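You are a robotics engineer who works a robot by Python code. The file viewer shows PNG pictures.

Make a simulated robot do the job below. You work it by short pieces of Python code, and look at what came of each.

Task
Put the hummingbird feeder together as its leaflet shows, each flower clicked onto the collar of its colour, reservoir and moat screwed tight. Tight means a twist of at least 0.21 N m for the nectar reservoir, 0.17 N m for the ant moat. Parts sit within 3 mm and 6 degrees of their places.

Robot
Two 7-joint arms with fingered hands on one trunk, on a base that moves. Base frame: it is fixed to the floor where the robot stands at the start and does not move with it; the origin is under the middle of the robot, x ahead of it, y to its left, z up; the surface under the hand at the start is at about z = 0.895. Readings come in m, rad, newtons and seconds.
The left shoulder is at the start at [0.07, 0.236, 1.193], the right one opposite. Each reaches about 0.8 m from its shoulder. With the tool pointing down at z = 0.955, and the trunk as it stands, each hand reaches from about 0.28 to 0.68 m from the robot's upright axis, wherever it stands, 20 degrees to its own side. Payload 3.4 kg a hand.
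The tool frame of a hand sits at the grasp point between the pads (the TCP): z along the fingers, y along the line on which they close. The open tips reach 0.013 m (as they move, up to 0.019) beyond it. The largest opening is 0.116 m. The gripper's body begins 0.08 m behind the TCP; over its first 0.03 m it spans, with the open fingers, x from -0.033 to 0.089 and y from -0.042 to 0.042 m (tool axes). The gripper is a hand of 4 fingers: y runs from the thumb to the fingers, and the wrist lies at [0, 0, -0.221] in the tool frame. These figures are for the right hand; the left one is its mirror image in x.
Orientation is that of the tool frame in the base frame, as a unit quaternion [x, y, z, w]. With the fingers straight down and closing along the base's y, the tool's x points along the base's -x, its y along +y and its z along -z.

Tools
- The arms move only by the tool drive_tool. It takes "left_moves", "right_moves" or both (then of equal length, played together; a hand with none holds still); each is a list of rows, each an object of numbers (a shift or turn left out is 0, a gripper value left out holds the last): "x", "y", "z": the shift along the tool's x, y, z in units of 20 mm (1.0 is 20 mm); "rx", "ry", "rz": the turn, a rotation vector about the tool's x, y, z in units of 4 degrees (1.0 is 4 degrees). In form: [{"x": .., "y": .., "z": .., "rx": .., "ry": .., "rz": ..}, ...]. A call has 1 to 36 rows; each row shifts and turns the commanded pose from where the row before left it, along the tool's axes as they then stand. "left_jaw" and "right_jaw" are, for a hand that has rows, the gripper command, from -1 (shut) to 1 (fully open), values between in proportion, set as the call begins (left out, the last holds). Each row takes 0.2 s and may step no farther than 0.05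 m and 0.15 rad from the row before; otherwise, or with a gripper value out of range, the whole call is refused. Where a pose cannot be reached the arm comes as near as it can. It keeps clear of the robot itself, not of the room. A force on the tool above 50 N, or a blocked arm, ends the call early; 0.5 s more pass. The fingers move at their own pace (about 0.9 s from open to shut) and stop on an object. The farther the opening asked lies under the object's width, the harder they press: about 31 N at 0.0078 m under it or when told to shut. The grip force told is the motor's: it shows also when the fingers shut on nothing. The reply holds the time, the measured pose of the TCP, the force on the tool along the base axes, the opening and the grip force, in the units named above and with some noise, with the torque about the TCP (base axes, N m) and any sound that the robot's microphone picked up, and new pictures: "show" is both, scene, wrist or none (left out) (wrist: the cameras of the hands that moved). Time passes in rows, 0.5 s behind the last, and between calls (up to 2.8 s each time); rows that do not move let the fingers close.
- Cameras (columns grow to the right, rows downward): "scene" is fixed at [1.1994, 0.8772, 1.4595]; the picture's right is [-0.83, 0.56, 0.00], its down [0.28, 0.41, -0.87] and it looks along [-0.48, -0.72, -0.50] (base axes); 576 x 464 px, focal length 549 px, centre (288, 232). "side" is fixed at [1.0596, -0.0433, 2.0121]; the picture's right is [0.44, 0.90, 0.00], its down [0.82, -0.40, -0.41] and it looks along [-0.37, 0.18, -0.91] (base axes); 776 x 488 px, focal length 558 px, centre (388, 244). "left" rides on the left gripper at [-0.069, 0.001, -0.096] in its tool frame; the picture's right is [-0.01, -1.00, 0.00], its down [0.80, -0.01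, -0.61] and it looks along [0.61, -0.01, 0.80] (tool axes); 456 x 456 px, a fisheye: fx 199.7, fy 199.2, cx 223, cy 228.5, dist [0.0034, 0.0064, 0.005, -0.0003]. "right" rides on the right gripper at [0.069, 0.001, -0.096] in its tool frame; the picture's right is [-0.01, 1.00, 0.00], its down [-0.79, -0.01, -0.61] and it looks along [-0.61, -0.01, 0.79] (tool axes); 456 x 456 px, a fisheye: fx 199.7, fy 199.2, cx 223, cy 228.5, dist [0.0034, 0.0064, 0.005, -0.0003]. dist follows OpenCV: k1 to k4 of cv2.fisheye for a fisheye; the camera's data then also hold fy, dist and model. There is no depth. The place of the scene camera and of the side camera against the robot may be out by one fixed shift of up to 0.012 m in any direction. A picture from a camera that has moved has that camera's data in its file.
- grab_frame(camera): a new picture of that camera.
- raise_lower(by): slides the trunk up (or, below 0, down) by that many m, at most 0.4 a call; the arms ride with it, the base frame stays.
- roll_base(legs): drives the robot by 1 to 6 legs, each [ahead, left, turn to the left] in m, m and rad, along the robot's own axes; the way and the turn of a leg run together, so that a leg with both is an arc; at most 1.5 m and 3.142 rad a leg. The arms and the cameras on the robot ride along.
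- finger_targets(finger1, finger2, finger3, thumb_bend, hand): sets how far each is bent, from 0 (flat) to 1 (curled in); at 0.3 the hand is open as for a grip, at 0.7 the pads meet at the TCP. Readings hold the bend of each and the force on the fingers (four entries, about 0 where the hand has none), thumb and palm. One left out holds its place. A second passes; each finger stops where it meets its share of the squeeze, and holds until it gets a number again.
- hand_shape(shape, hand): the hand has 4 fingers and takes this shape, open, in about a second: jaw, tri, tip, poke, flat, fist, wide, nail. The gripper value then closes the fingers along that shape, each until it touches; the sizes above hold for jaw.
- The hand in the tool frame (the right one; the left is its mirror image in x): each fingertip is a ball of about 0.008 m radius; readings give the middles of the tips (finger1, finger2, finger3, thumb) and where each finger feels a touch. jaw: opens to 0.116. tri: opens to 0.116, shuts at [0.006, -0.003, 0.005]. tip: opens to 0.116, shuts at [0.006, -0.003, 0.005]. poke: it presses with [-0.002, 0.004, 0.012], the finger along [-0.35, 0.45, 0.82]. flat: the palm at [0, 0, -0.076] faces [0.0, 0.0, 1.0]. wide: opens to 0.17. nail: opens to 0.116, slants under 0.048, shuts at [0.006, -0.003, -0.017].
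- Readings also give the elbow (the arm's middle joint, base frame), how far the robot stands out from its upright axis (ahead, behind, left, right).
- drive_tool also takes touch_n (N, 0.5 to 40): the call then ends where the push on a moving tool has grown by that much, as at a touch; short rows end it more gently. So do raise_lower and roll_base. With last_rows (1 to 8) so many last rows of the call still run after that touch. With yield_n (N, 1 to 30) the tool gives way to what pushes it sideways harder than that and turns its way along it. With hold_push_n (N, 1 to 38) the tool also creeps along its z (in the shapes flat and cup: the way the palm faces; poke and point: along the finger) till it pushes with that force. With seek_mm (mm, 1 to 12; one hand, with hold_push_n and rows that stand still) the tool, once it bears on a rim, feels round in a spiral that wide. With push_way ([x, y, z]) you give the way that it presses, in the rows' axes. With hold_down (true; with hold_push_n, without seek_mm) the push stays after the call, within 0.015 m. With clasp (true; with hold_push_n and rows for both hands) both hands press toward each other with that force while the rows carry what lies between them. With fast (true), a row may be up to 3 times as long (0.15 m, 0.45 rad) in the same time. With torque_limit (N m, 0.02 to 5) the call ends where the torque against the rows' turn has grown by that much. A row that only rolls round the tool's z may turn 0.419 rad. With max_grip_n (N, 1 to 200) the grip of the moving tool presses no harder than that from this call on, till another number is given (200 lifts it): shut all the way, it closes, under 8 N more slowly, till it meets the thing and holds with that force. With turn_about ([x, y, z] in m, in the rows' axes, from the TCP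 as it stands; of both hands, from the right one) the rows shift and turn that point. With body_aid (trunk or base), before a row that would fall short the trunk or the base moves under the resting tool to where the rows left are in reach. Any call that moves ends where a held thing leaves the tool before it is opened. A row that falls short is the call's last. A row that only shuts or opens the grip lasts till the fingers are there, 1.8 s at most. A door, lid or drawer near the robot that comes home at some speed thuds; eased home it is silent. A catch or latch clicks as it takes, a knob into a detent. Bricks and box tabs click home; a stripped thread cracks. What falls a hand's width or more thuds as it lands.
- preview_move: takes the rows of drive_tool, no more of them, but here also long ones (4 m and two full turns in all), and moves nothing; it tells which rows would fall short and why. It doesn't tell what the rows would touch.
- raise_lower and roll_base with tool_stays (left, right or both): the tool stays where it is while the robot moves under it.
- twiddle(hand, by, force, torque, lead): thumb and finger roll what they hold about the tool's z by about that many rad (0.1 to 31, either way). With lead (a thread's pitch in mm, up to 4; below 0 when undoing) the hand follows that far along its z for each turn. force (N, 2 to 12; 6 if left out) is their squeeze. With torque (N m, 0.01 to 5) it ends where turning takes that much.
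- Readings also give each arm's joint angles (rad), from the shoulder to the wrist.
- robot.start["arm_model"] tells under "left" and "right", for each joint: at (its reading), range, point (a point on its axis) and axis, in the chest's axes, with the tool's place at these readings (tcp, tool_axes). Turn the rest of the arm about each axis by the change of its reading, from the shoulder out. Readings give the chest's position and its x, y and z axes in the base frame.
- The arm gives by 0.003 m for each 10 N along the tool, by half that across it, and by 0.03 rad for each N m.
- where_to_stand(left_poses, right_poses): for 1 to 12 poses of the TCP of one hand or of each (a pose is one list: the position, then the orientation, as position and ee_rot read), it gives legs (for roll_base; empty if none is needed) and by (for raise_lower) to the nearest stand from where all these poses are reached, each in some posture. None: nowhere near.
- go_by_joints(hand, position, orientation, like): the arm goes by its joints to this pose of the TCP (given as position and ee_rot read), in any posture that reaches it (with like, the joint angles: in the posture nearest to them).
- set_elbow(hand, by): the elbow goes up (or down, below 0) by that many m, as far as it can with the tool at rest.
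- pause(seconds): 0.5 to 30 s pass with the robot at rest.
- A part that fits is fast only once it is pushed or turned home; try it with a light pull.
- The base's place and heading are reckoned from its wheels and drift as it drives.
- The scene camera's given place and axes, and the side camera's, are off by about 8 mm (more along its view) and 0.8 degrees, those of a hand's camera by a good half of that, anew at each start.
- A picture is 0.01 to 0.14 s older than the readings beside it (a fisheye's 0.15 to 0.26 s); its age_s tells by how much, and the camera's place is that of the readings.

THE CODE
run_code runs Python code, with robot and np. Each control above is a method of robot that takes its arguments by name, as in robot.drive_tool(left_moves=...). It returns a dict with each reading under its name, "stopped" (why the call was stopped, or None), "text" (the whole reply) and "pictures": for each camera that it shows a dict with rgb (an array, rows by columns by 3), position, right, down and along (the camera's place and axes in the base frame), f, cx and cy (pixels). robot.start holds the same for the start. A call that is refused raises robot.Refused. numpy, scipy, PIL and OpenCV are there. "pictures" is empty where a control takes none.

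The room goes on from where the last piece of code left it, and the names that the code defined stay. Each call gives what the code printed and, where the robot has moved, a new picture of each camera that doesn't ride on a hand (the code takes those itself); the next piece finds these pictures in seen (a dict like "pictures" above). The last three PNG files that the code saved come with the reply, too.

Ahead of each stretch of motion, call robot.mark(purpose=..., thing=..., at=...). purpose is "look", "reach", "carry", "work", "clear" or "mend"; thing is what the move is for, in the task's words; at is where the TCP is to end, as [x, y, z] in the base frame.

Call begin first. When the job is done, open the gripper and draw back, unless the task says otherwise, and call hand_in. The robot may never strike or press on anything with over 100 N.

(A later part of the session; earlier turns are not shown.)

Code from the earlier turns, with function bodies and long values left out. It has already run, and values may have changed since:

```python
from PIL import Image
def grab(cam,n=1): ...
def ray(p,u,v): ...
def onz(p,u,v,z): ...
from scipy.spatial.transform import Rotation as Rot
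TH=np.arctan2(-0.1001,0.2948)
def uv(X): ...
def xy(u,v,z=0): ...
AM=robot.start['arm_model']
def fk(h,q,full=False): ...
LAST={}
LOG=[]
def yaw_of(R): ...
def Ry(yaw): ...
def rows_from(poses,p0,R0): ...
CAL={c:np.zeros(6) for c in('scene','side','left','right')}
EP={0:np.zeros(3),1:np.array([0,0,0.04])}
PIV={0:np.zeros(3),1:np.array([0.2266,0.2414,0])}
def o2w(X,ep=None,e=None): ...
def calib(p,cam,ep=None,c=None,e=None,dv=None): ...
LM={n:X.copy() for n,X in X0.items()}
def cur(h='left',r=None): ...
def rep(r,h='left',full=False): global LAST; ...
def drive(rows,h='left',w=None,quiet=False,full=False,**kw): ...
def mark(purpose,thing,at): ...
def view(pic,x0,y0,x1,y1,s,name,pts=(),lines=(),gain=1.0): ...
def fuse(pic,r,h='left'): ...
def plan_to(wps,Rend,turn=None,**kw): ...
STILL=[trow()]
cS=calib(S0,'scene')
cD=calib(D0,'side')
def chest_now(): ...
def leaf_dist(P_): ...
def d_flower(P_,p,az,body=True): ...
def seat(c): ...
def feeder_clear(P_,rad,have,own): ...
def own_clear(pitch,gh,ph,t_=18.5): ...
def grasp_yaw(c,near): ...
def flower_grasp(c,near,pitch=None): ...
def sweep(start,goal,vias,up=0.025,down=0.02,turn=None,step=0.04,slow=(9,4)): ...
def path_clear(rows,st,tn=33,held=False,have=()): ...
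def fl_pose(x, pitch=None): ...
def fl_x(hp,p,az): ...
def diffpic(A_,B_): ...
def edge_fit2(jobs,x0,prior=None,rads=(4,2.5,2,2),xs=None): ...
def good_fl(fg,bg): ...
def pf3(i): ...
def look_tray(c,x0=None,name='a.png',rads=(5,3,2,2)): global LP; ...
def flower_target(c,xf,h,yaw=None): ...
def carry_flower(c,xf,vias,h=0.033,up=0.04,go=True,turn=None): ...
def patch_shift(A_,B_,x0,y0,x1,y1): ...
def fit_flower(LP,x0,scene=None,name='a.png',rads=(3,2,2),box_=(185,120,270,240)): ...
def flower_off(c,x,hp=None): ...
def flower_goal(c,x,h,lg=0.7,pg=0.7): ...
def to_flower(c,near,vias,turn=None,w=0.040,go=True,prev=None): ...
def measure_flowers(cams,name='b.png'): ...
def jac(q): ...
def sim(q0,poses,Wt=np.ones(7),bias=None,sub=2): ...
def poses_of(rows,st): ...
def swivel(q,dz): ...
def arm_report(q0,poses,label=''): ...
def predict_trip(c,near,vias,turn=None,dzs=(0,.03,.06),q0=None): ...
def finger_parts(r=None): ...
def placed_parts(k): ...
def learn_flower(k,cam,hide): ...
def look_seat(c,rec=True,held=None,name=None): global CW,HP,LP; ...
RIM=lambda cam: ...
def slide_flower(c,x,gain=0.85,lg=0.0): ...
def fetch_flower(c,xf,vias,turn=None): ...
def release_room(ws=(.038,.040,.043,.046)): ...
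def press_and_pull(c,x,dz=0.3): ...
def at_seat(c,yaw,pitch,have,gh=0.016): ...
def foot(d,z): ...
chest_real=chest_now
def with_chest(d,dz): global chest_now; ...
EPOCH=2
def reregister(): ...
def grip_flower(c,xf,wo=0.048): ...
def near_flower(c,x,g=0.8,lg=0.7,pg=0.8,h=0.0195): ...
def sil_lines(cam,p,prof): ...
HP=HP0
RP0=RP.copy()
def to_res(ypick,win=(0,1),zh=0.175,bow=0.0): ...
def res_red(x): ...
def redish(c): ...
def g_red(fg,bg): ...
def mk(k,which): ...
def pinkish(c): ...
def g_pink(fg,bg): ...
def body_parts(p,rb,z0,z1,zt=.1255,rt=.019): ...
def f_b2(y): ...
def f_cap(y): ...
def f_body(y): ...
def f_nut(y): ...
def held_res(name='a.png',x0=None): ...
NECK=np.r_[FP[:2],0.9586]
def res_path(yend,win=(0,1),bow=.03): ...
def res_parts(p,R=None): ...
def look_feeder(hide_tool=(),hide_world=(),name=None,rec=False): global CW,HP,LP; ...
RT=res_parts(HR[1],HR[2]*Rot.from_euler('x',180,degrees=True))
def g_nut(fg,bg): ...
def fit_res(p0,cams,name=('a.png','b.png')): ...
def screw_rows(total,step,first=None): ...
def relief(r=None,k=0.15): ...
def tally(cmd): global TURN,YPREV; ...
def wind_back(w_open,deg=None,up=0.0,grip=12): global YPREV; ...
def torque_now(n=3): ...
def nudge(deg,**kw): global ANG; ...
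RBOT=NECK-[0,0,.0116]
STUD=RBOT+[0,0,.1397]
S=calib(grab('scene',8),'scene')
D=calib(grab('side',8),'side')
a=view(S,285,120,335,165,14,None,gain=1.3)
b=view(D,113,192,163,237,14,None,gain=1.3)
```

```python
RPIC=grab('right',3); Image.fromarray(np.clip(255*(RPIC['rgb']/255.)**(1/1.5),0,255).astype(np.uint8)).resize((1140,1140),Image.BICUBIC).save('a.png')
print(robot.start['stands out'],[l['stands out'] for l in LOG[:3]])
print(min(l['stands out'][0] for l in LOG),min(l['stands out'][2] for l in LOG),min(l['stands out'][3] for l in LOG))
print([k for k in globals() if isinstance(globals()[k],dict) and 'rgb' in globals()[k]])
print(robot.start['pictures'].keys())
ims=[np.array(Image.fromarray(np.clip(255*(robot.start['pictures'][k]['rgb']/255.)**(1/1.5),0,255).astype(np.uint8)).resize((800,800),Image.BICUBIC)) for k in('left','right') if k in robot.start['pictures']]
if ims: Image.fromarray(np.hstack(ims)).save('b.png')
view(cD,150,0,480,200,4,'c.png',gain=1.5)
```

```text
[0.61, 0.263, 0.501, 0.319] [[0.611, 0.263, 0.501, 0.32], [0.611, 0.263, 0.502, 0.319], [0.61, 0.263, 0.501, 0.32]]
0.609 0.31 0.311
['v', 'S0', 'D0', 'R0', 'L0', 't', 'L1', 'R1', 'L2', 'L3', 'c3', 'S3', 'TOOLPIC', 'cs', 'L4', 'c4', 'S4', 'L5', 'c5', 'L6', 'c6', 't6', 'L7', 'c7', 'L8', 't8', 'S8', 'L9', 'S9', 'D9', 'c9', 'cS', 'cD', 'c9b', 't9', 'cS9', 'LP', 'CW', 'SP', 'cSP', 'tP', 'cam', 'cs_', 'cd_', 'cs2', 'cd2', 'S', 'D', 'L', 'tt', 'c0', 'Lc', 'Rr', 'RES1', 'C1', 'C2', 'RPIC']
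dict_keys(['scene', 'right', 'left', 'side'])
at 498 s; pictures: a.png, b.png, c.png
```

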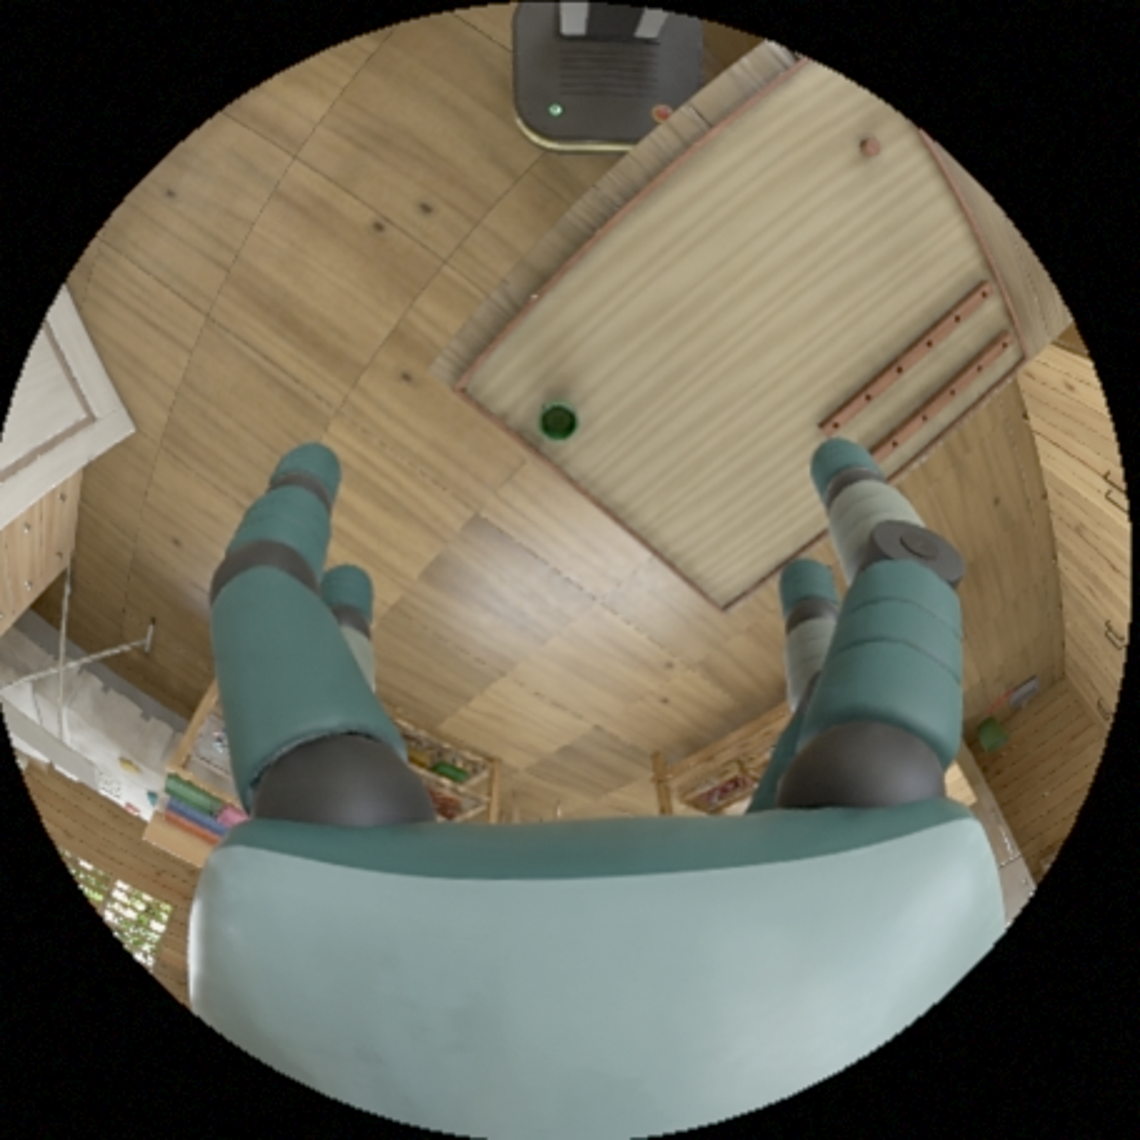

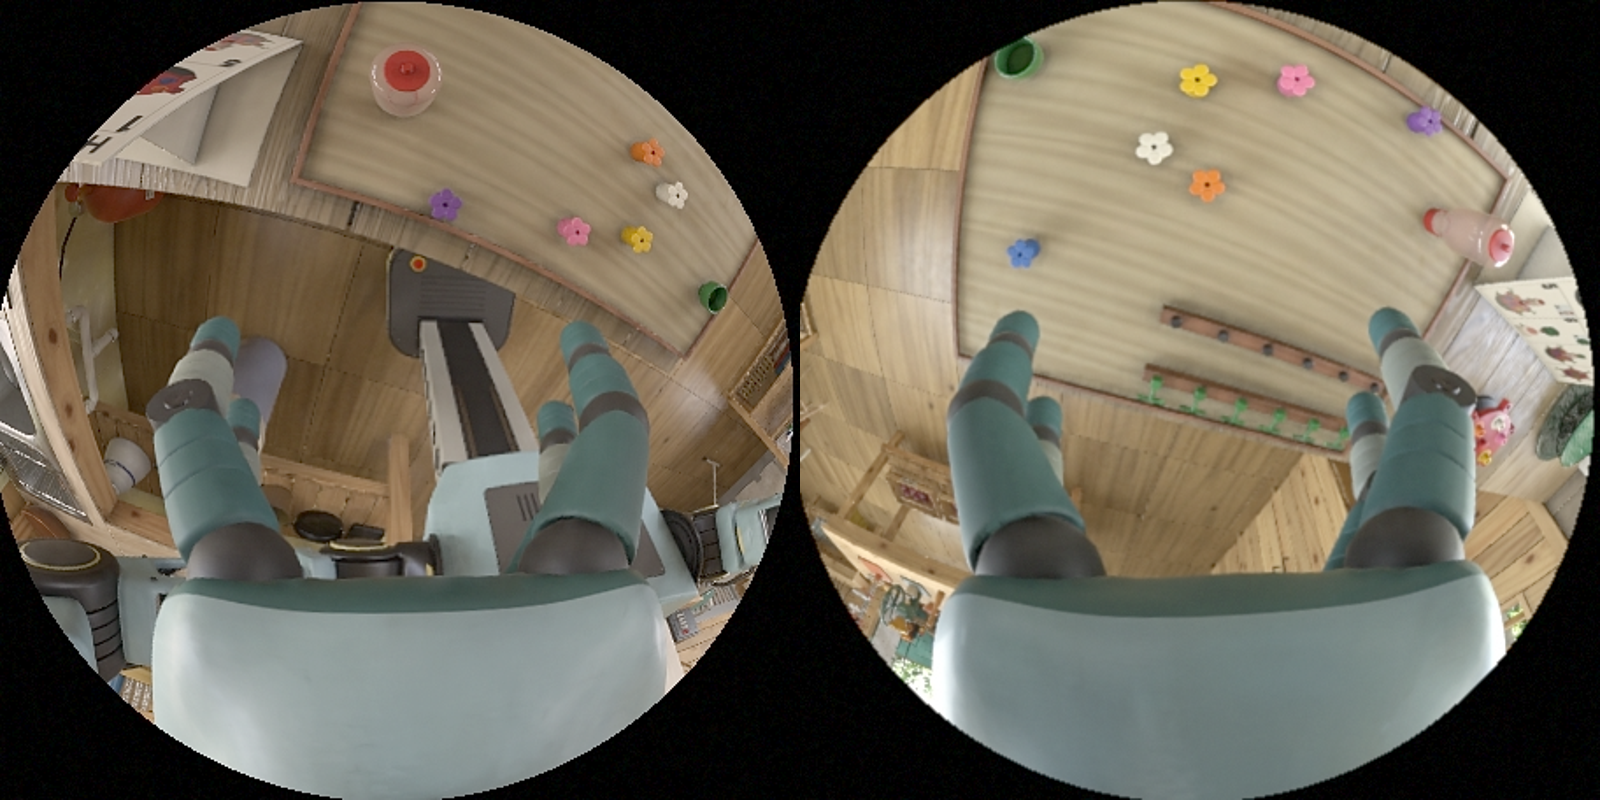

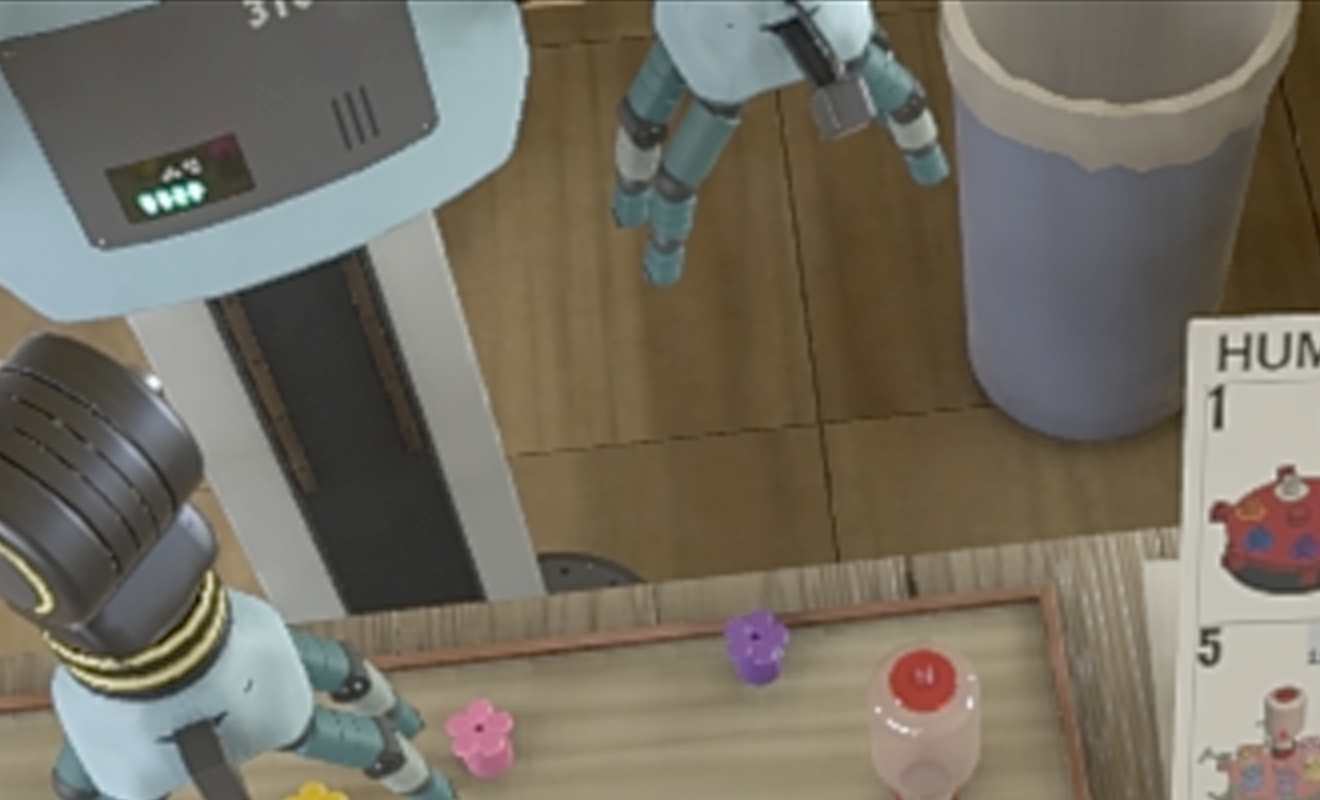

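```python
print(CAL.keys())
Rc=calib(RPIC,'right',c=CAL.get('right',np.zeros(6)))
cp,cR=chest_now()
for z in(0.05,0.15,0.25):
    print(z,[ (cR.T@(onz(Rc,a/2.5,b/2.5,z)-cp))[:2].round(3) for a,b in((580,151),(535,143),(514,100),(514,40),(701,60),(690,15))])
print('table edge',uv(onz(Rc,640/2.5,147/2.5,.895)),uv(onz(Rc,432/2.5,372/2.5,.895)),'cam',uv(Rc['position']))
def on_u(cam,a,b,u):
    o,d=ray(cam,a,b); o,d=uv(o),uv(d); return o+d*(u-o[0])/d[0]
print('far edge',uv(onz(cD,412,394,.895)),uv(onz(cD,100,438,.895)))
print('face foot',uv(onz(cD,318,448,0)),uv(onz(cD,318,448,0.1)),uv(onz(cD,640,410,0.0)),uv(onz(cD,640,410,0.1)))
for u in(.8,.83,.86): print(u,on_u(cD,272,422,u),on_u(cD,318,448,u),on_u(cD,468,420,u))
view(cD,80,370,560,488,3,'a.png',gain=1.4)
view(Rc,170,0,330,110,8,'b.png',gain=1.8)
L0c=calib(robot.start['pictures']['left'],'left',0)
view(L0c,30,70,330,230,4,'c.png',gain=1.8); print('left start cam',uv(L0c['position']))
```

```text
dict_keys(['scene', 'side', 'left', 'right'])
0.05 [array([ 0.212, -0.054]), array([ 0.188, -0.171]), array([ 0.058, -0.224]), array([-0.127, -0.221]), array([-0.091,  0.266]), array([-0.23 ,  0.237])]
0.15 [array([ 0.231, -0.059]), array([ 0.208, -0.168]), array([ 0.087, -0.217]), array([-0.084, -0.215]), array([-0.051,  0.24 ]), array([-0.181,  0.212])]
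0.25 [array([ 0.25 , -0.064]), array([ 0.229, -0.165]), array([ 0.117, -0.21 ]), array([-0.042, -0.208]), array([-0.011,  0.213]), array([-0.131,  0.188])]
table edge [0.2618 0.1294 0.895 ] [ 0.2677 -0.2391  0.895 ] cam [ 0.2784 -0.0251  1.5025]
far edge [0.852  0.3609 0.895 ] [ 0.859  -0.2385  0.895 ]
face foot [0.8579 0.0673 0.    ] [0.8658 0.0789 0.1   ] [0.8726 1.186  0.    ] [0.8797 1.1419 0.1   ]
0.8 [ 0.8    -0.0164  0.3545] [ 0.8    -0.0186 -0.7377] [ 0.8     0.6371 -0.3412]
0.83 [0.83   0.0278 0.5846] [ 0.83    0.0258 -0.3557] [ 0.83    0.5904 -0.0143]
0.86 [0.86   0.0719 0.8147] [0.86   0.0703 0.0262] [0.86   0.5437 0.3125]
left start cam [0.3423 0.3308 1.3325]
at 498 s; pictures: a.png, b.png, c.png
```

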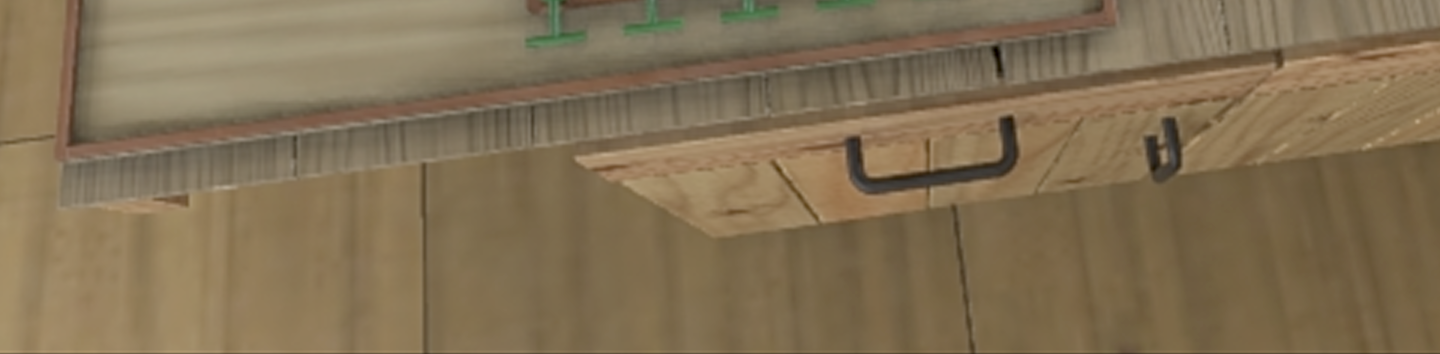

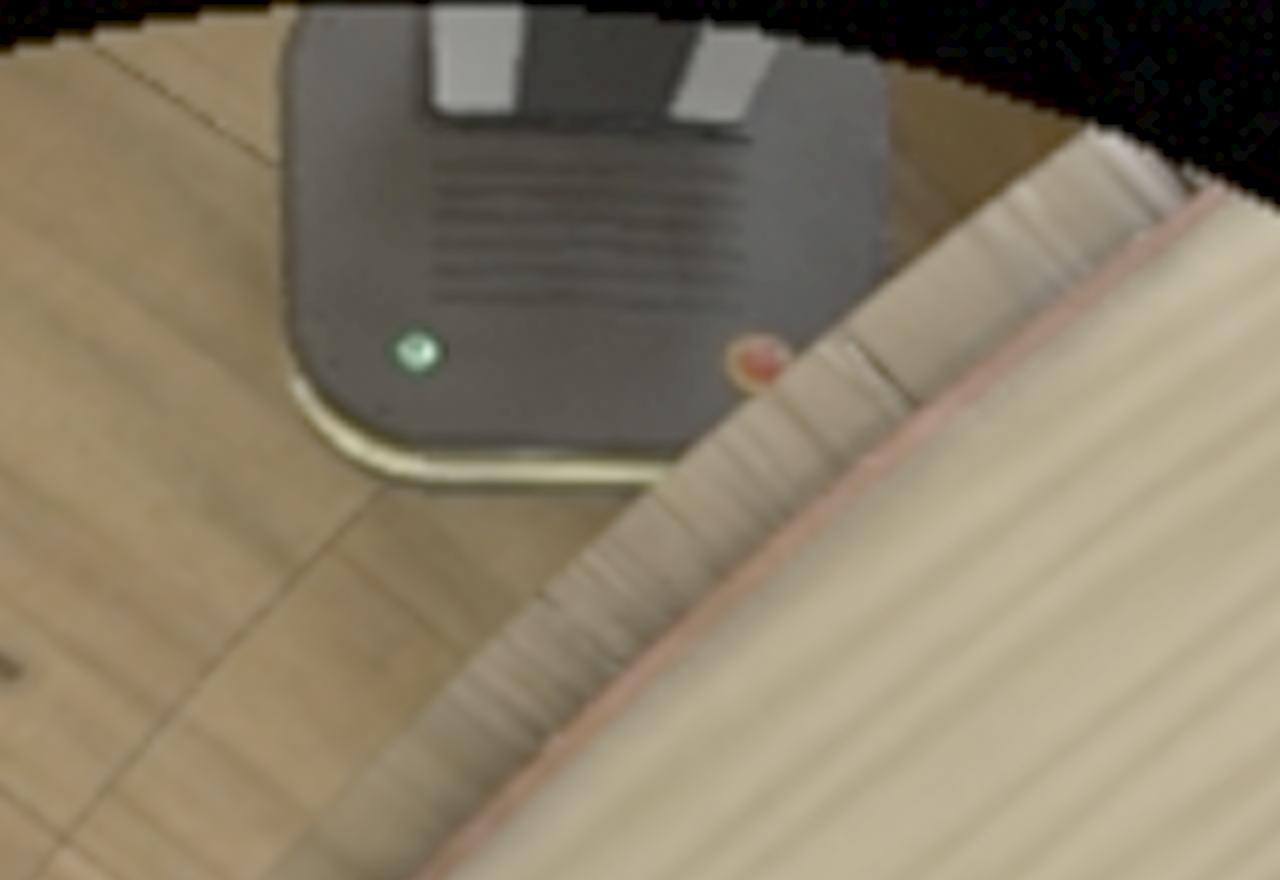

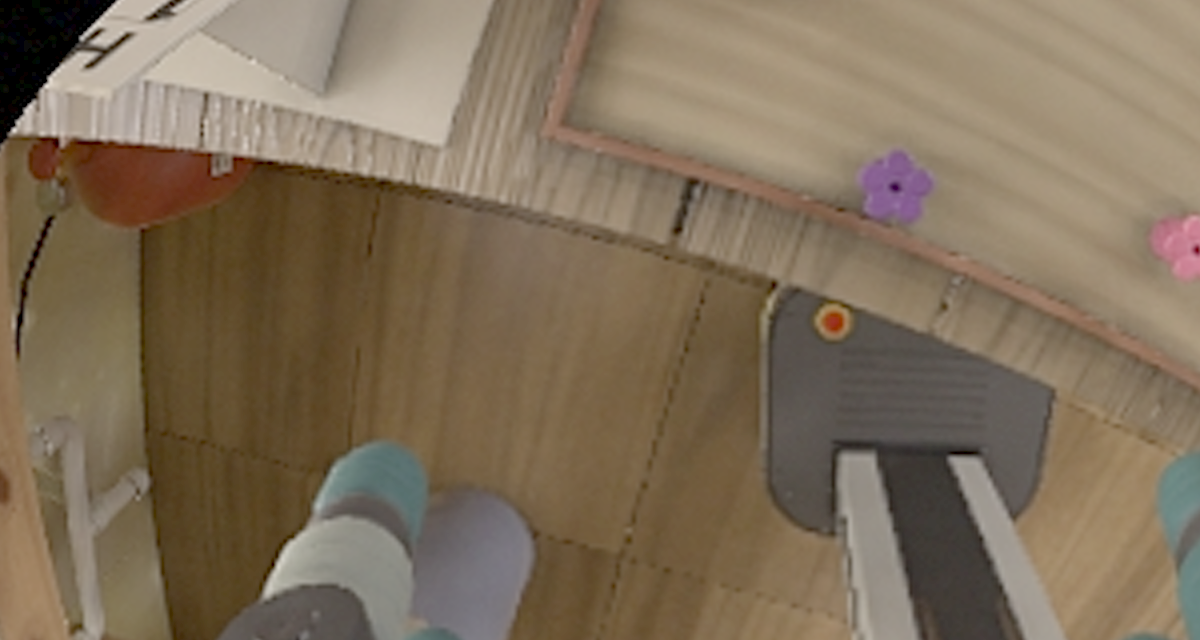

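```python
def w2o(X): e=EP[EPOCH]; return Rot.from_euler('z',-e[2]).apply(np.asarray(X,float)-[e[0],e[1],0]-PIV[EPOCH])+PIV[EPOCH]
def pose_o(p,R): return [float(a) for a in np.r_[w2o(p),(Rot.from_euler('z',-EP[EPOCH][2])*R).as_quat()]]
MO=LM['moat'].copy()
def stand_of(res):
    x,y,h=LAST['robot x, y, heading']
    for a,l,t in res.get('legs') or []:
        if abs(t)>1e-6: s,c_=np.sin(t)/t,(1-np.cos(t))/t; a,l=a*s-l*c_,a*c_+l*s
        x+=a*np.cos(h)-l*np.sin(h); y+=a*np.sin(h)+l*np.cos(h); h+=t
    q=uv(o2w([x,y,0])); hh=h+EP[EPOCH][2]-TH
    return q[:2].round(3),round(np.degrees(hh),1),'base reaches u',round(q[0]+.17*abs(np.cos(hh))+.12*abs(np.sin(hh))+.09,3)
res=robot.where_to_stand(left_poses=[pose_o(MO-[0,0,.005],Ry(0)),pose_o(MO+[0,0,.05],Ry(0)),pose_o(STUD+[0,0,.02],Ry(120)),pose_o(STUD+[0,0,.06],Ry(120))]); print(res['text'],stand_of(res))
for u_,v_ in((.85,.1),(.9,.3),(.95,.3),(1.0,.3),(.9,.6),(.95,.6)):
    res=robot.where_to_stand(left_poses=[pose_o(xy(u_,v_,1.05),Ry(120))]); print((u_,v_),res['text'][:120],stand_of(res))
seen_st={(round(l['robot x, y, heading'][0],2),round(l['robot x, y, heading'][1],2),round(l['robot x, y, heading'][2],1)) for l in LOG}
print([(uv(np.r_[a,b,0])[:2].round(3),round(np.degrees(c_-TH))) for a,b,c_ in seen_st])
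```

```text
legs: [[0.15, 0.0, 0.0], [0.0, 0.0, -0.524]]
by: -0.1 (array([0.134, 0.305]), np.float64(-76.6), 'base reaches u', np.float64(0.38))
(0.85, 0.1) legs: [[0.225, -0.075, 0.0], [0.0, 0.0, -0.524]]
by: -0.1 (array([0.131, 0.199]), np.float64(-76.6), 'base reaches u', np.float64(0.377))
(0.9, 0.3) legs: [[0.15, 0.0, 0.0], [0.0, 0.0, -0.262]]
by: -0.1 (array([0.134, 0.305]), np.float64(-61.6), 'base reaches u', np.float64(0.41))
(0.95, 0.3) legs: [[0.975, 0.675, 0.0]]
by: -0.1 (array([1.191, 0.169]), np.float64(-46.6), 'base reaches u', np.float64(1.485))
(1.0, 0.3) legs: [[1.125, 0.375, 0.0]]
by: 0.0 (array([ 1.076, -0.146]), np.float64(-46.6), 'base reaches u', np.float64(1.37))
(0.9, 0.6) legs: [[0.825, 0.825, 0.0], [0.0, 0.0, 0.524]]
by: 0.0 (array([1.197, 0.381]), np.float64(-16.6), 'base reaches u', np.float64(1.484))
(0.95, 0.6) legs: [[0.75, 0.9, 0.0]]
by: -0.1 (array([1.2  , 0.487]), np.float64(-46.6), 'base reaches u', np.float64(1.494))
[(array([0., 0.]), 19), (array([0.141, 0.301]), -50), (array([0.039, 0.414]), -50)]
at 498 s; pictures: scene, side
```

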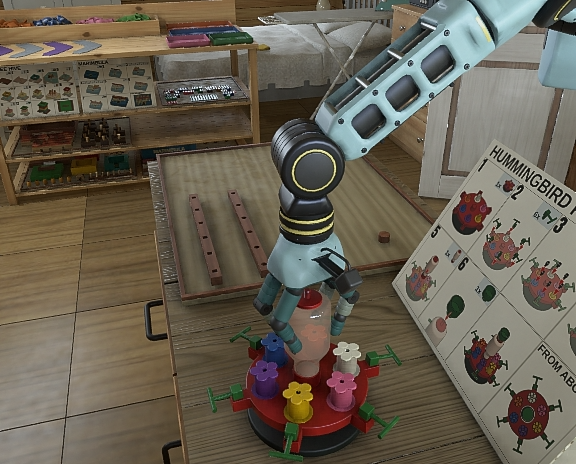

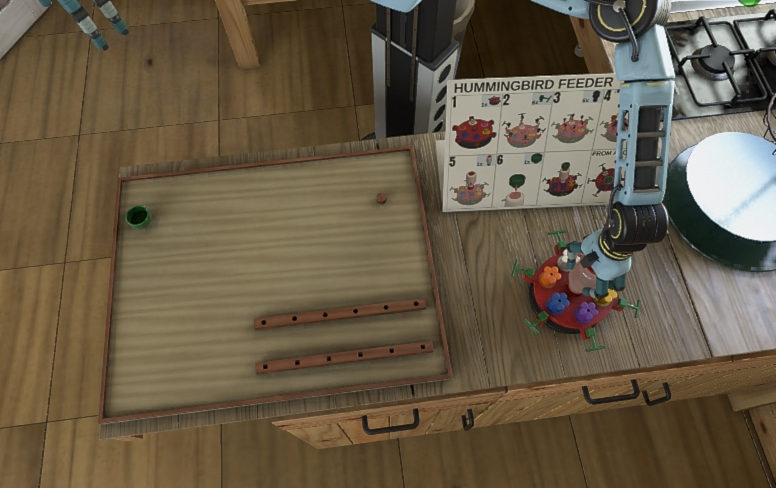

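```python
def fake_stand(u_,v_,h_,z_=1.37):
    global chest_now
    cp=xy(u_,v_,z_); cR=Rot.from_euler('z',TH+np.radians(h_)).as_matrix(); chest_now=lambda:(cp,cR); return cp,cR
def report2(q0,poses,label,rh):
    o=sim(q0,poses); Q=np.array([q for q,_ in o]); lo,hi=np.array(AM['left']['range']).T
    cp,cR=chest_now(); dm=[];rm=[];hm=[]
    for q,e in o:
        pts=cp+fk('left',q,True)[2]@cR.T; seg=np.array([pts[1]+(pts[3]-pts[1])*f_ for f_ in(0,.4,.7,1)]+[pts[3]+(pts[5]-pts[3])*f_ for f_ in(.3,.6,1)])
        dm.append(min(leaf_dist(s) for s in seg)); hm.append(np.linalg.norm(seg[:,None]-np.array([rh+[0,0,d] for d in(0,.1,.2)])[None],axis=2).min())
    print(label,'leaf',round(min(dm),3),'right hand',round(min(hm),3),'q',Q[-1].round(2),'elbow',uv(o[-1][1]).round(2),'margin',np.minimum(Q-lo,hi-Q).min(0).round(2))
    return Q[-1]
chest_now=chest_real
st=cur(); qa=sim(LAST['left_joint angles'],[(st[0]+[0,0,d],st[1]) for d in(.02,.05,.085)])[-1][0]
cp0,cR0=chest_real(); rel_r=cR0.T@(cur('right')[0]-cp0); rel_l=cR0.T@(st[0]+[0,0,.085]-cp0); relR=cR0.T@st[1].as_matrix()
for cand in((.134,.305,-76.6),(.134,.32,-76.6),(.134,.29,-66),(.12,.33,-85)):
    cp,cR=fake_stand(*cand); rh=cp+cR@rel_r; s0=(cp+cR@rel_l,Rot.from_matrix(cR@relR)); y0=yaw_of(s0[1])
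    print(cand,'shoulder',uv(cp+cR@[.07,.236,0]).round(3),'hand',uv(s0[0]).round(3),round(y0),'right',uv(rh).round(2))
    for turn in(0,):
        ym=y0+turn; hov=MO+[0,0,.05]
        ra=plan_to([xy(.66,-.03,1.07),hov],Ry(ym),turn=turn,start=s0,step=.045)
        q=report2(qa,poses_of(ra,s0),f'   to moat {ym:.0f} n={len(ra)}',rh)
        q=report2(q,[(hov-[0,0,d],Ry(ym)) for d in(.02,.04,.055)],'   down',rh)
        for t2 in(150,):
            s2=(MO+[0,0,.02],Ry(ym)); rb=plan_to([xy(.58,-.06,1.03),xy(.73,.25,1.12),xy(.72,.58,1.15),STUD+[0,0,.05]],Ry(ym+t2),turn=t2,start=s2,step=.048)
            q2=report2(q,poses_of(rb,s2),f'   carry {ym+t2:.0f} n={len(rb)}',rh)
            report2(q2,[(STUD+[0,0,.02],Ry(ym+t2-a)) for a in range(0,321,10)],'   screw',rh)
chest_now=chest_real
```

```text
(0.134, 0.305, -76.6) shoulder [0.38  0.292 1.37 ] hand [0.859 0.23  1.119] 76 right [ 0.15 -0.26  1.4 ]
   to moat 76 n=16 leaf 0.297 right hand 0.342 q [-1.36  2.88  0.62  1.29 -0.97  0.83  1.77] elbow [0.49 0.05 1.41] margin [-0.21 -0.31  1.59  0.88  1.66  0.94  1.23]
   down leaf 0.298 right hand 0.354 q [-1.52  2.93  0.61  1.14 -0.98  0.77  1.74] elbow [0.48 0.04 1.36] margin [-0.37 -0.36  1.95  1.11  1.88  1.2   1.24]
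   carry 226 n=24 leaf 0.294 right hand 0.371 q [ 0.99  2.62 -2.3   1.1  -0.53  1.09  1.71] elbow [0.48 0.53 1.48] margin [-0.25 -0.29  0.27  0.49  1.75  0.92  0.84]
   screw leaf 0.247 right hand 0.607 q [ 1.46  2.8  -1.85  1.09 -1.32  1.34 -3.63] elbow [0.43 0.56 1.39] margin [ 1.51 -0.24  0.22  1.05  1.54  0.67 -0.63]
(0.134, 0.32, -76.6) shoulder [0.38  0.307 1.37 ] hand [0.859 0.245 1.119] 76 right [ 0.15 -0.25  1.4 ]
   to moat 76 n=16 leaf 0.288 right hand 0.339 q [-1.39  2.91  0.63  1.19 -0.94  0.86  1.72] elbow [0.49 0.06 1.4 ] margin [-0.24 -0.35  1.59  0.94  1.66  0.91  1.28]
   down leaf 0.288 right hand 0.35 q [-1.56  2.96  0.63  1.03 -0.94  0.82  1.68] elbow [0.47 0.05 1.35] margin [-0.4  -0.4   1.94  1.    1.92  1.17  1.29]
   carry 226 n=24 leaf 0.288 right hand 0.368 q [ 0.95  2.64 -2.27  1.19 -0.53  1.05  1.75] elbow [0.48 0.54 1.49] margin [-0.28 -0.32  0.29  0.5   1.77  0.96  0.83]
   screw leaf 0.246 right hand 0.607 q [ 1.45  2.83 -1.84  1.18 -1.34  1.33 -3.57] elbow [0.43 0.58 1.39] margin [ 1.52 -0.27  0.25  1.14  1.52  0.67 -0.57]
(0.134, 0.29, -66) shoulder [0.378 0.322 1.37 ] hand [0.861 0.349 1.119] 87 right [ 0.25 -0.27  1.4 ]
   to moat 87 n=18 leaf 0.278 right hand 0.269 q [-1.43  3.14  0.65  1.08 -0.88  0.9   1.84] elbow [0.47 0.07 1.39] margin [-0.28 -0.57  1.59  0.98  1.69  0.89  1.16]
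   down leaf 0.278 right hand 0.284 q [-1.6   3.19  0.63  0.9  -0.89  0.86  1.8 ] elbow [0.46 0.06 1.34] margin [-0.45 -0.62  1.92  0.87  1.97  1.13  1.17]
   carry 237 n=24 leaf 0.278 right hand 0.299 q [ 0.8   2.49 -2.13  1.26 -0.48  1.    1.94] elbow [0.48 0.54 1.5 ] margin [-0.32 -0.54  0.44  0.51  1.89  1.    0.69]
   screw leaf 0.242 right hand 0.607 q [ 1.43  2.66 -1.81  1.25 -1.36  1.33 -3.33] elbow [0.42 0.6  1.4 ] margin [ 1.54 -0.1   0.38  1.22  1.51  0.68 -0.32]
(0.12, 0.33, -85) shoulder [0.361 0.281 1.37 ] hand [0.827 0.15  1.119] 68 right [ 0.05 -0.24  1.4 ]
   to moat 68 n=14 leaf 0.302 right hand 0.418 q [-1.33  2.67  0.58  1.34 -1.03  0.82  1.63] elbow [0.49 0.05 1.41] margin [-0.18 -0.1   1.59  0.9   1.61  0.94  1.37]
   down leaf 0.302 right hand 0.427 q [-1.5   2.72  0.6   1.2  -1.02  0.76  1.59] elbow [0.48 0.04 1.37] margin [-0.34 -0.15  1.97  1.17  1.84  1.21  1.38]
   carry 218 n=24 leaf 0.287 right hand 0.445 q [ 1.11  2.67 -2.4   0.93 -0.52  1.16  1.54] elbow [0.48 0.52 1.46] margin [-0.22 -0.16  0.17  0.56  1.63  0.85  1.01]
   screw leaf 0.247 right hand 0.607 q [ 1.46  2.84 -1.91  0.92 -1.26  1.35 -3.85] elbow [0.45 0.55 1.39] margin [ 1.5  -0.27  0.13  0.88  1.6   0.66 -0.85]
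at 498 s; pictures: none, as the robot has not moved
```

```python
lo,hi=np.array(AM['left']['range']).T
def avoid(q):  # push away from near limits
    m=0.45; return 0.25*(np.clip(m-(q-lo),0,None)-np.clip(m-(hi-q),0,None))*np.array([1,1,1,0,1,1,0.3])*3
def report3(q0,poses,label):
    o=sim(q0,poses,bias=avoid,sub=3); Q=np.array([q for q,_ in o]); cp,cR=chest_now(); dm=[]
    for q,e in o:
        pts=cp+fk('left',q,True)[2]@cR.T; seg=np.array([pts[1]+(pts[3]-pts[1])*f_ for f_ in(0,.4,.7,1)]+[pts[3]+(pts[5]-pts[3])*f_ for f_ in(.3,.6,1)]); dm.append(min(leaf_dist(s) for s in seg))
    print(label,'leaf',round(min(dm),3),'q',Q[-1].round(2),'elbow',uv(o[-1][1]).round(2),'margin',np.minimum(Q-lo,hi-Q).min(0).round(2)); return Q[-1]
for cand in((.134,.305,-76.6),(.134,.30,-70)):
    cp,cR=fake_stand(*cand); s0=(cp+cR@rel_l,Rot.from_matrix(cR@relR)); y0=yaw_of(s0[1])
    M=cR0@cR.T; back=lambda P_:(cp0+M@(P_[0]-cp),Rot.from_matrix(M)*P_[1])
    for turn in(0,40):
        ym=y0+turn; hov=MO+[0,0,.05]; ye=270
        ra=plan_to([xy(.68,-.04,1.07),hov],Ry(ym),turn=turn,start=s0,step=.045); pa=poses_of(ra,s0)
        q=report3(qa,pa,f'{cand} to moat {ym:.0f} n={len(ra)}'); pd=[(hov-[0,0,d],Ry(ym)) for d in(.02,.04,.055,.03)]
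        q=report3(q,pd,'   down')
        s2=(MO+[0,0,.02],Ry(ym)); rb=plan_to([xy(.60,-.07,1.03),xy(.76,.25,1.12),xy(.73,.58,1.15),STUD+[0,0,.05]],Ry(ye),turn=ye-ym,start=s2,step=.048); pb=poses_of(rb,s2)
        q2=report3(q,pb,f'   carry {ye:.0f} n={len(rb)}')
        report3(q2,[(STUD+[0,0,.02],Ry(ye-a)) for a in range(0,321,10)],'   screw')
        seq=[s0]+pa[1::2]+[pa[-1],pd[2],s2]+pb[1::2]+[pb[-1],(STUD+[0,0,.015],Ry(ye))]
        print('   ',len(seq),robot.preview_move(left_moves=rows_from([back(P_) for P_ in seq],*st))['text'][:600])
chest_now=chest_real
```

```text
(0.134, 0.305, -76.6) to moat 76 n=16 leaf 0.297 q [-1.39  2.84  0.69  1.29 -1.06  0.87  1.81] elbow [0.5  0.05 1.4 ] margin [-0.24 -0.27  1.6   0.97  1.65  0.87  1.2 ]
   down leaf 0.298 q [-1.48  2.85  0.71  1.21 -1.1   0.85  1.8 ] elbow [0.5  0.05 1.37] margin [-0.4  -0.31  1.85  1.11  1.76  1.16  1.2 ]
   carry 270 n=26 leaf 0.297 q [ 0.89  2.53 -2.43  1.1  -0.27  1.04  2.36] elbow [0.5  0.51 1.49] margin [-0.3  -0.23  0.13  0.62  1.58  0.96  0.54]
   screw leaf 0.281 q [ 1.14  2.65 -2.24  1.09 -0.73  1.09 -3.03] elbow [0.47 0.54 1.45] margin [ 1.83 -0.08  0.09  1.05  2.13  0.92 -0.03]
    27 every row is in reach
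left fingertips at the last pose, as now bent (base frame): [[0.686, 0.865, 1.095], [0.679, 0.902, 1.096], [0.623, 0.893, 1.096], [0.629, 0.856, 1.096]]
(0.134, 0.305, -76.6) to moat 116 n=16 leaf 0.297 q [-1.38  2.85  0.67  1.29 -1.04  0.85  2.49] elbow [0.5  0.05 1.4 ] margin [-0.23 -0.29  1.6   0.97  1.71  0.9   0.51]
   down leaf 0.298 q [-1.48  2.86  0.71  1.21 -1.1   0.84  2.5 ] elbow [0.5  0.05 1.37] margin [-0.4  -0.32  1.86  1.11  1.77  1.16  0.5 ]
   carry 270 n=24 leaf 0.297 q [ 0.91  2.54 -2.41  1.1  -0.31  1.05  2.38] elbow [0.5  0.51 1.49] margin [-0.3  -0.23  0.15  0.62  1.58  0.96  0.11]
   screw leaf 0.281 q [ 1.14  2.65 -2.24  1.09 -0.73  1.09 -3.03] elbow [0.47 0.54 1.45] margin [ 1.83 -0.09  0.11  1.05  2.13  0.92 -0.02]
    26 every row is in reach
left fingertips at the last pose, as now bent (base frame): [[0.686, 0.865, 1.095], [0.679, 0.902, 1.096], [0.623, 0.893, 1.096], [0.63, 0.856, 1.096]]
(0.134, 0.3, -70) to moat 83 n=18 leaf 0.282 q [-1.46  2.99  0.76  1.13 -1.04  0.93  1.85] elbow [0.49 0.07 1.38] margin [-0.31 -0.43  1.6   1.08  1.68  0.84  1.15]
   down leaf 0.282 q [-1.56  3.01  0.78  1.05 -1.09  0.92  1.84] elbow [0.49 0.07 1.35] margin [-0.48 -0.47  1.79  0.93  1.77  1.09  1.16]
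   carry 270 n=25 leaf 0.282 q [ 0.82  2.51 -2.22  1.23 -0.42  1.    2.47] elbow [0.49 0.53 1.5 ] margin [-0.37 -0.39  0.34  0.62  1.55  0.91  0.39]
   screw leaf 0.282 q [ 1.01  2.55 -2.18  1.22 -0.68  1.01 -2.98] elbow [0.47 0.56 1.47] margin [1.96 0.01 0.28 1.19 2.19 1.   0.02]
    27 every row is in reach
left fingertips at the last pose, as now bent (base frame): [[0.737, 0.807, 1.095], [0.734, 0.845, 1.096], [0.678, 0.843, 1.096], [0.68, 0.805, 1.096]]
(0.134, 0.3, -70) to moat 123 n=18 leaf 0.282 q [-1.45  3.    0.74  1.13 -1.02  0.92  2.54] elbow [0.49 0.07 1.38] margin [-0.3  -0.44  1.6   1.08  1.72  0.87  0.46]
   down leaf 0.282 q [-1.55  3.01  0.77  1.05 -1.08  0.92  2.54] elbow [0.49 0.07 1.36] margin [-0.48 -0.48  1.79  0.93  1.78  1.09  0.47]
   carry 270 n=24 leaf 0.282 q [ 0.82  2.51 -2.23  1.23 -0.41  1.    2.47] elbow [0.49 0.53 1.5 ] margin [-0.37 -0.39  0.34  0.62  1.58  0.94  0.01]
   screw leaf 0.282 q [ 1.01  2.55 -2.18  1.22 -0.68  1.01 -2.98] elbow [0.47 0.56 1.47] margin [1.96 0.01 0.27 1.19 2.19 1.   0.02]
    27 every row is in reach
left fingertips at the last pose, as now bent (base frame): [[0.737, 0.807, 1.095], [0.734, 0.845, 1.096], [0.678, 0.842, 1.096], [0.68, 0.804, 1.096]]
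at 498 s; pictures: scene, side
```

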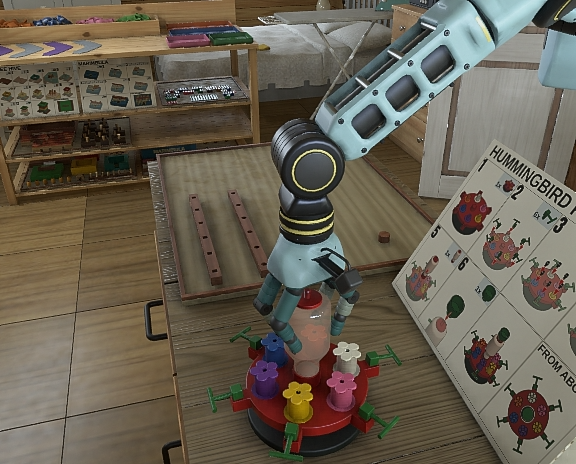

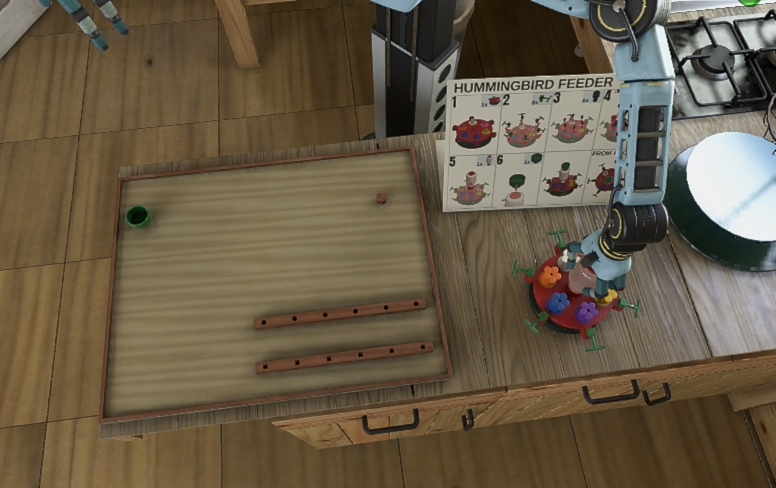

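```python
chest_now=chest_real
st=cur()
rows=STILL+rows_from([(st[0]+[0,0,d],st[1]) for d in(.004,.018,.042,.068,.085,.092)],*st)
mark('clear','nectar reservoir',st[0]+[0,0,.092])
r=drive(rows,w=0.068,max_grip_n=12)
S=calib(grab('scene',8),'scene'); D=calib(grab('side',6),'side')
look_feeder((),[V_ for v_ in res_parts(RBOT).values() for V_ in v_])
print('hand',((uv(HP[0])-uv(NECK))*1000).round(2))
PB,AX=fit_res(RBOT,[CW,S],('a.png','b.png'))
FREE0=(CW,S,D)
```

```text
t=500.3 stop=None uv=[0.695  0.7106 1.1258] yaw=105.6 tilt=0.4 F=[1.0, 1.1, -0.6] T=[-0.01, -0.02, 0.03] w=0.0672 gf=0.0 ff=[0.0, 0.0, 0.1, 0.1, 0.0, 0.1]
   q [0.244, 2.08, -1.037, 1.367, -0.826, 1.054, 0.337] elbow [0.42  0.708 1.483] chest z 1.3696
    {"left joints allow a turn about the tool's z of": [3.491, -3.491]}
seen-read mm [-1.08 -3.37 -3.09] deg [ 0.24 -0.03 -0.02] med 0.133 [73, 80, 72, 25, 0]
hand [  0.51  -2.85 164.05]
bottom - neck top mm [ -0.15  -0.28 -11.77] lean deg (u,v) [ 0.12 -0.13] med 0.098 [134, 23, 0, 73, 62, 5] [0.42 0.33 0.1  0.14 0.19]
at 500 s; pictures: scene, side, a.png, b.png
```

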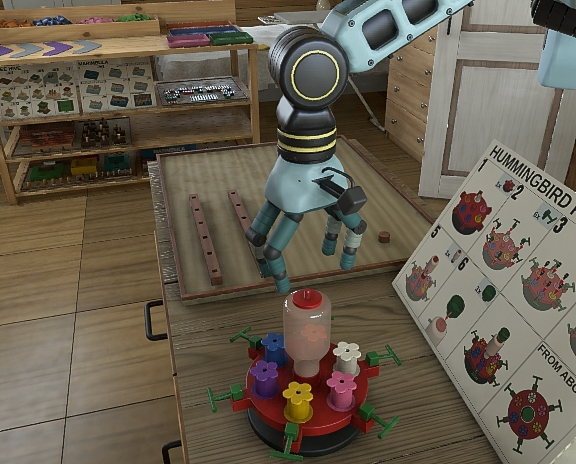

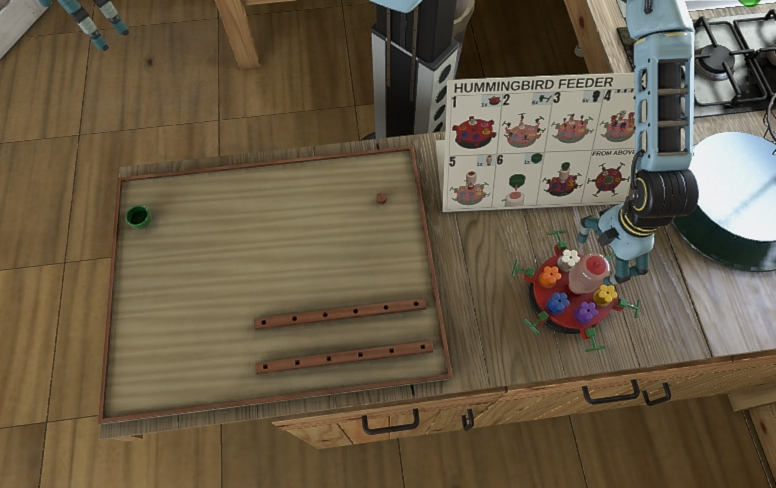

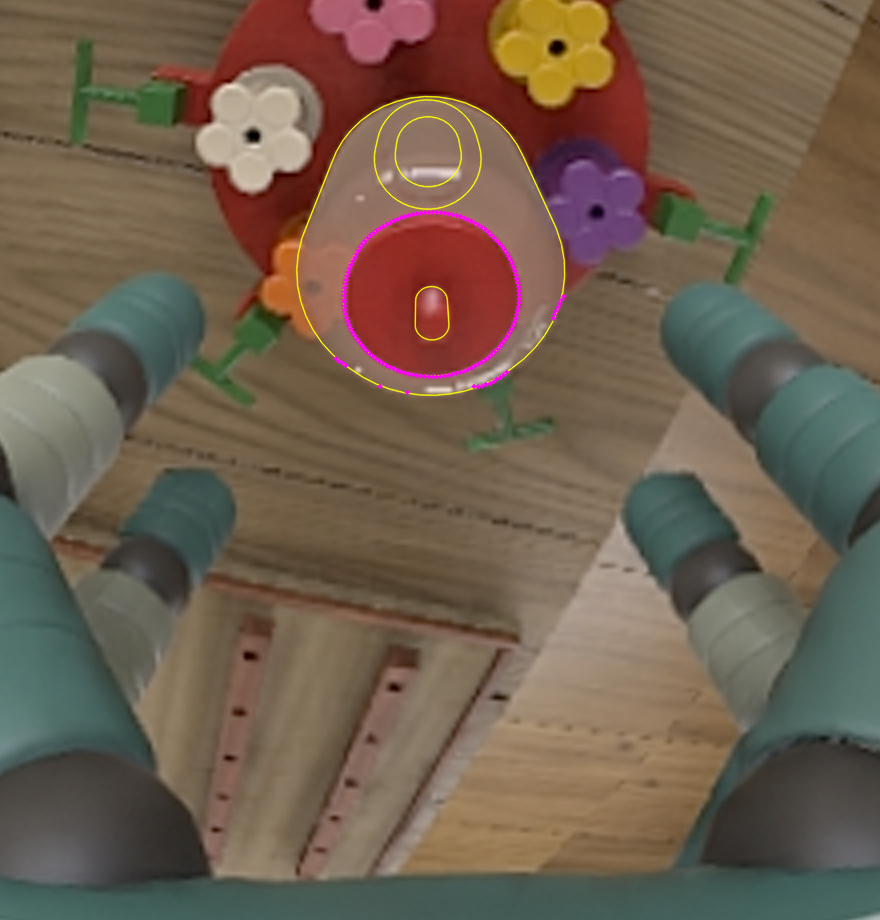

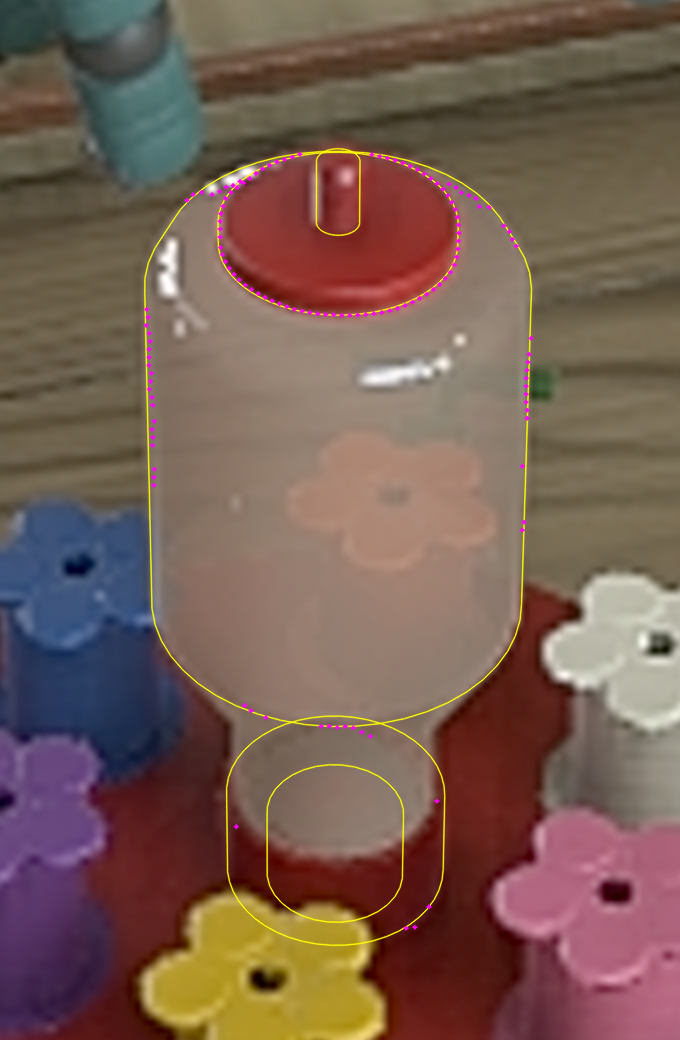

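```python
cp,cR=chest_real(); h0=np.arctan2(cR[1,0],cR[0,0]); tgt=xy(.130,.305,cp[2]); t=TH+np.radians(-76.6)-h0
d=(cR.T@(tgt-cp))[:2]; s_,c_=np.sin(t)/t,(1-np.cos(t))/t
a,l=np.linalg.solve([[s_,-c_],[c_,s_]],d); print(d,t,a,l)
cRn=Rot.from_euler('z',h0+t).as_matrix()
mark('reach','ant moat',tgt+cRn@cR.T@(cur()[0]-cp))
r=robot.roll_base(legs=[[float(a),float(l),float(t)]]); rep(r)
x_,y_,h_=r['robot x, y, heading']
n=3; PIV[n]=np.array([x_,y_,0.]); EP[n]=np.r_[(o2w(PIV[n],n-1)-PIV[n])[:2],EP[n-1][2]]; EPOCH=n
cp,cR=chest_real(); print('stand',uv(cp),np.degrees(np.arctan2(cR[1,0],cR[0,0])-TH),'hand',uv(cur()[0]),'right',uv(cur('right')[0]))
LP=grab('left',3); C1=calib(fuse(LP,LAST),'left')
view(C1,0,0,456,456,2.2,'a.png',pts=[LM['moat'],STUD,RP0,NECK],gain=1.2)
S=calib(grab('scene',8),'scene'); D=calib(grab('side',8),'side')
a=view(S,285,120,335,165,14,None,gain=1.3); b=view(D,113,192,163,237,14,None,gain=1.3)
Image.fromarray(np.hstack([a,b])).save('b.png')
```

```text
[ 0.1471 -0.0024] -0.5240153203430382 0.14437759782060192 0.03615904129479112
t=503.1 stop=None uv=[0.8514 0.2167 1.1256] yaw=74.6 tilt=0.4 F=[0.5, 0.4, 0.5] T=[0.01, -0.01, 0.01] w=0.0672 gf=0.1 ff=[0.1, 0.0, 0.1, 0.1, 0.0, 0.0]
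   q [0.244, 2.08, -1.037, 1.367, -0.826, 1.054, 0.337] elbow [0.613 0.357 1.481] chest z 1.3711
stand [0.1264 0.3045 1.3711] -77.2866715631602 hand [0.8514 0.2167 1.1256] right [ 0.1322 -0.2664  1.4029]
at 503 s; pictures: scene, side, a.png, b.png
```

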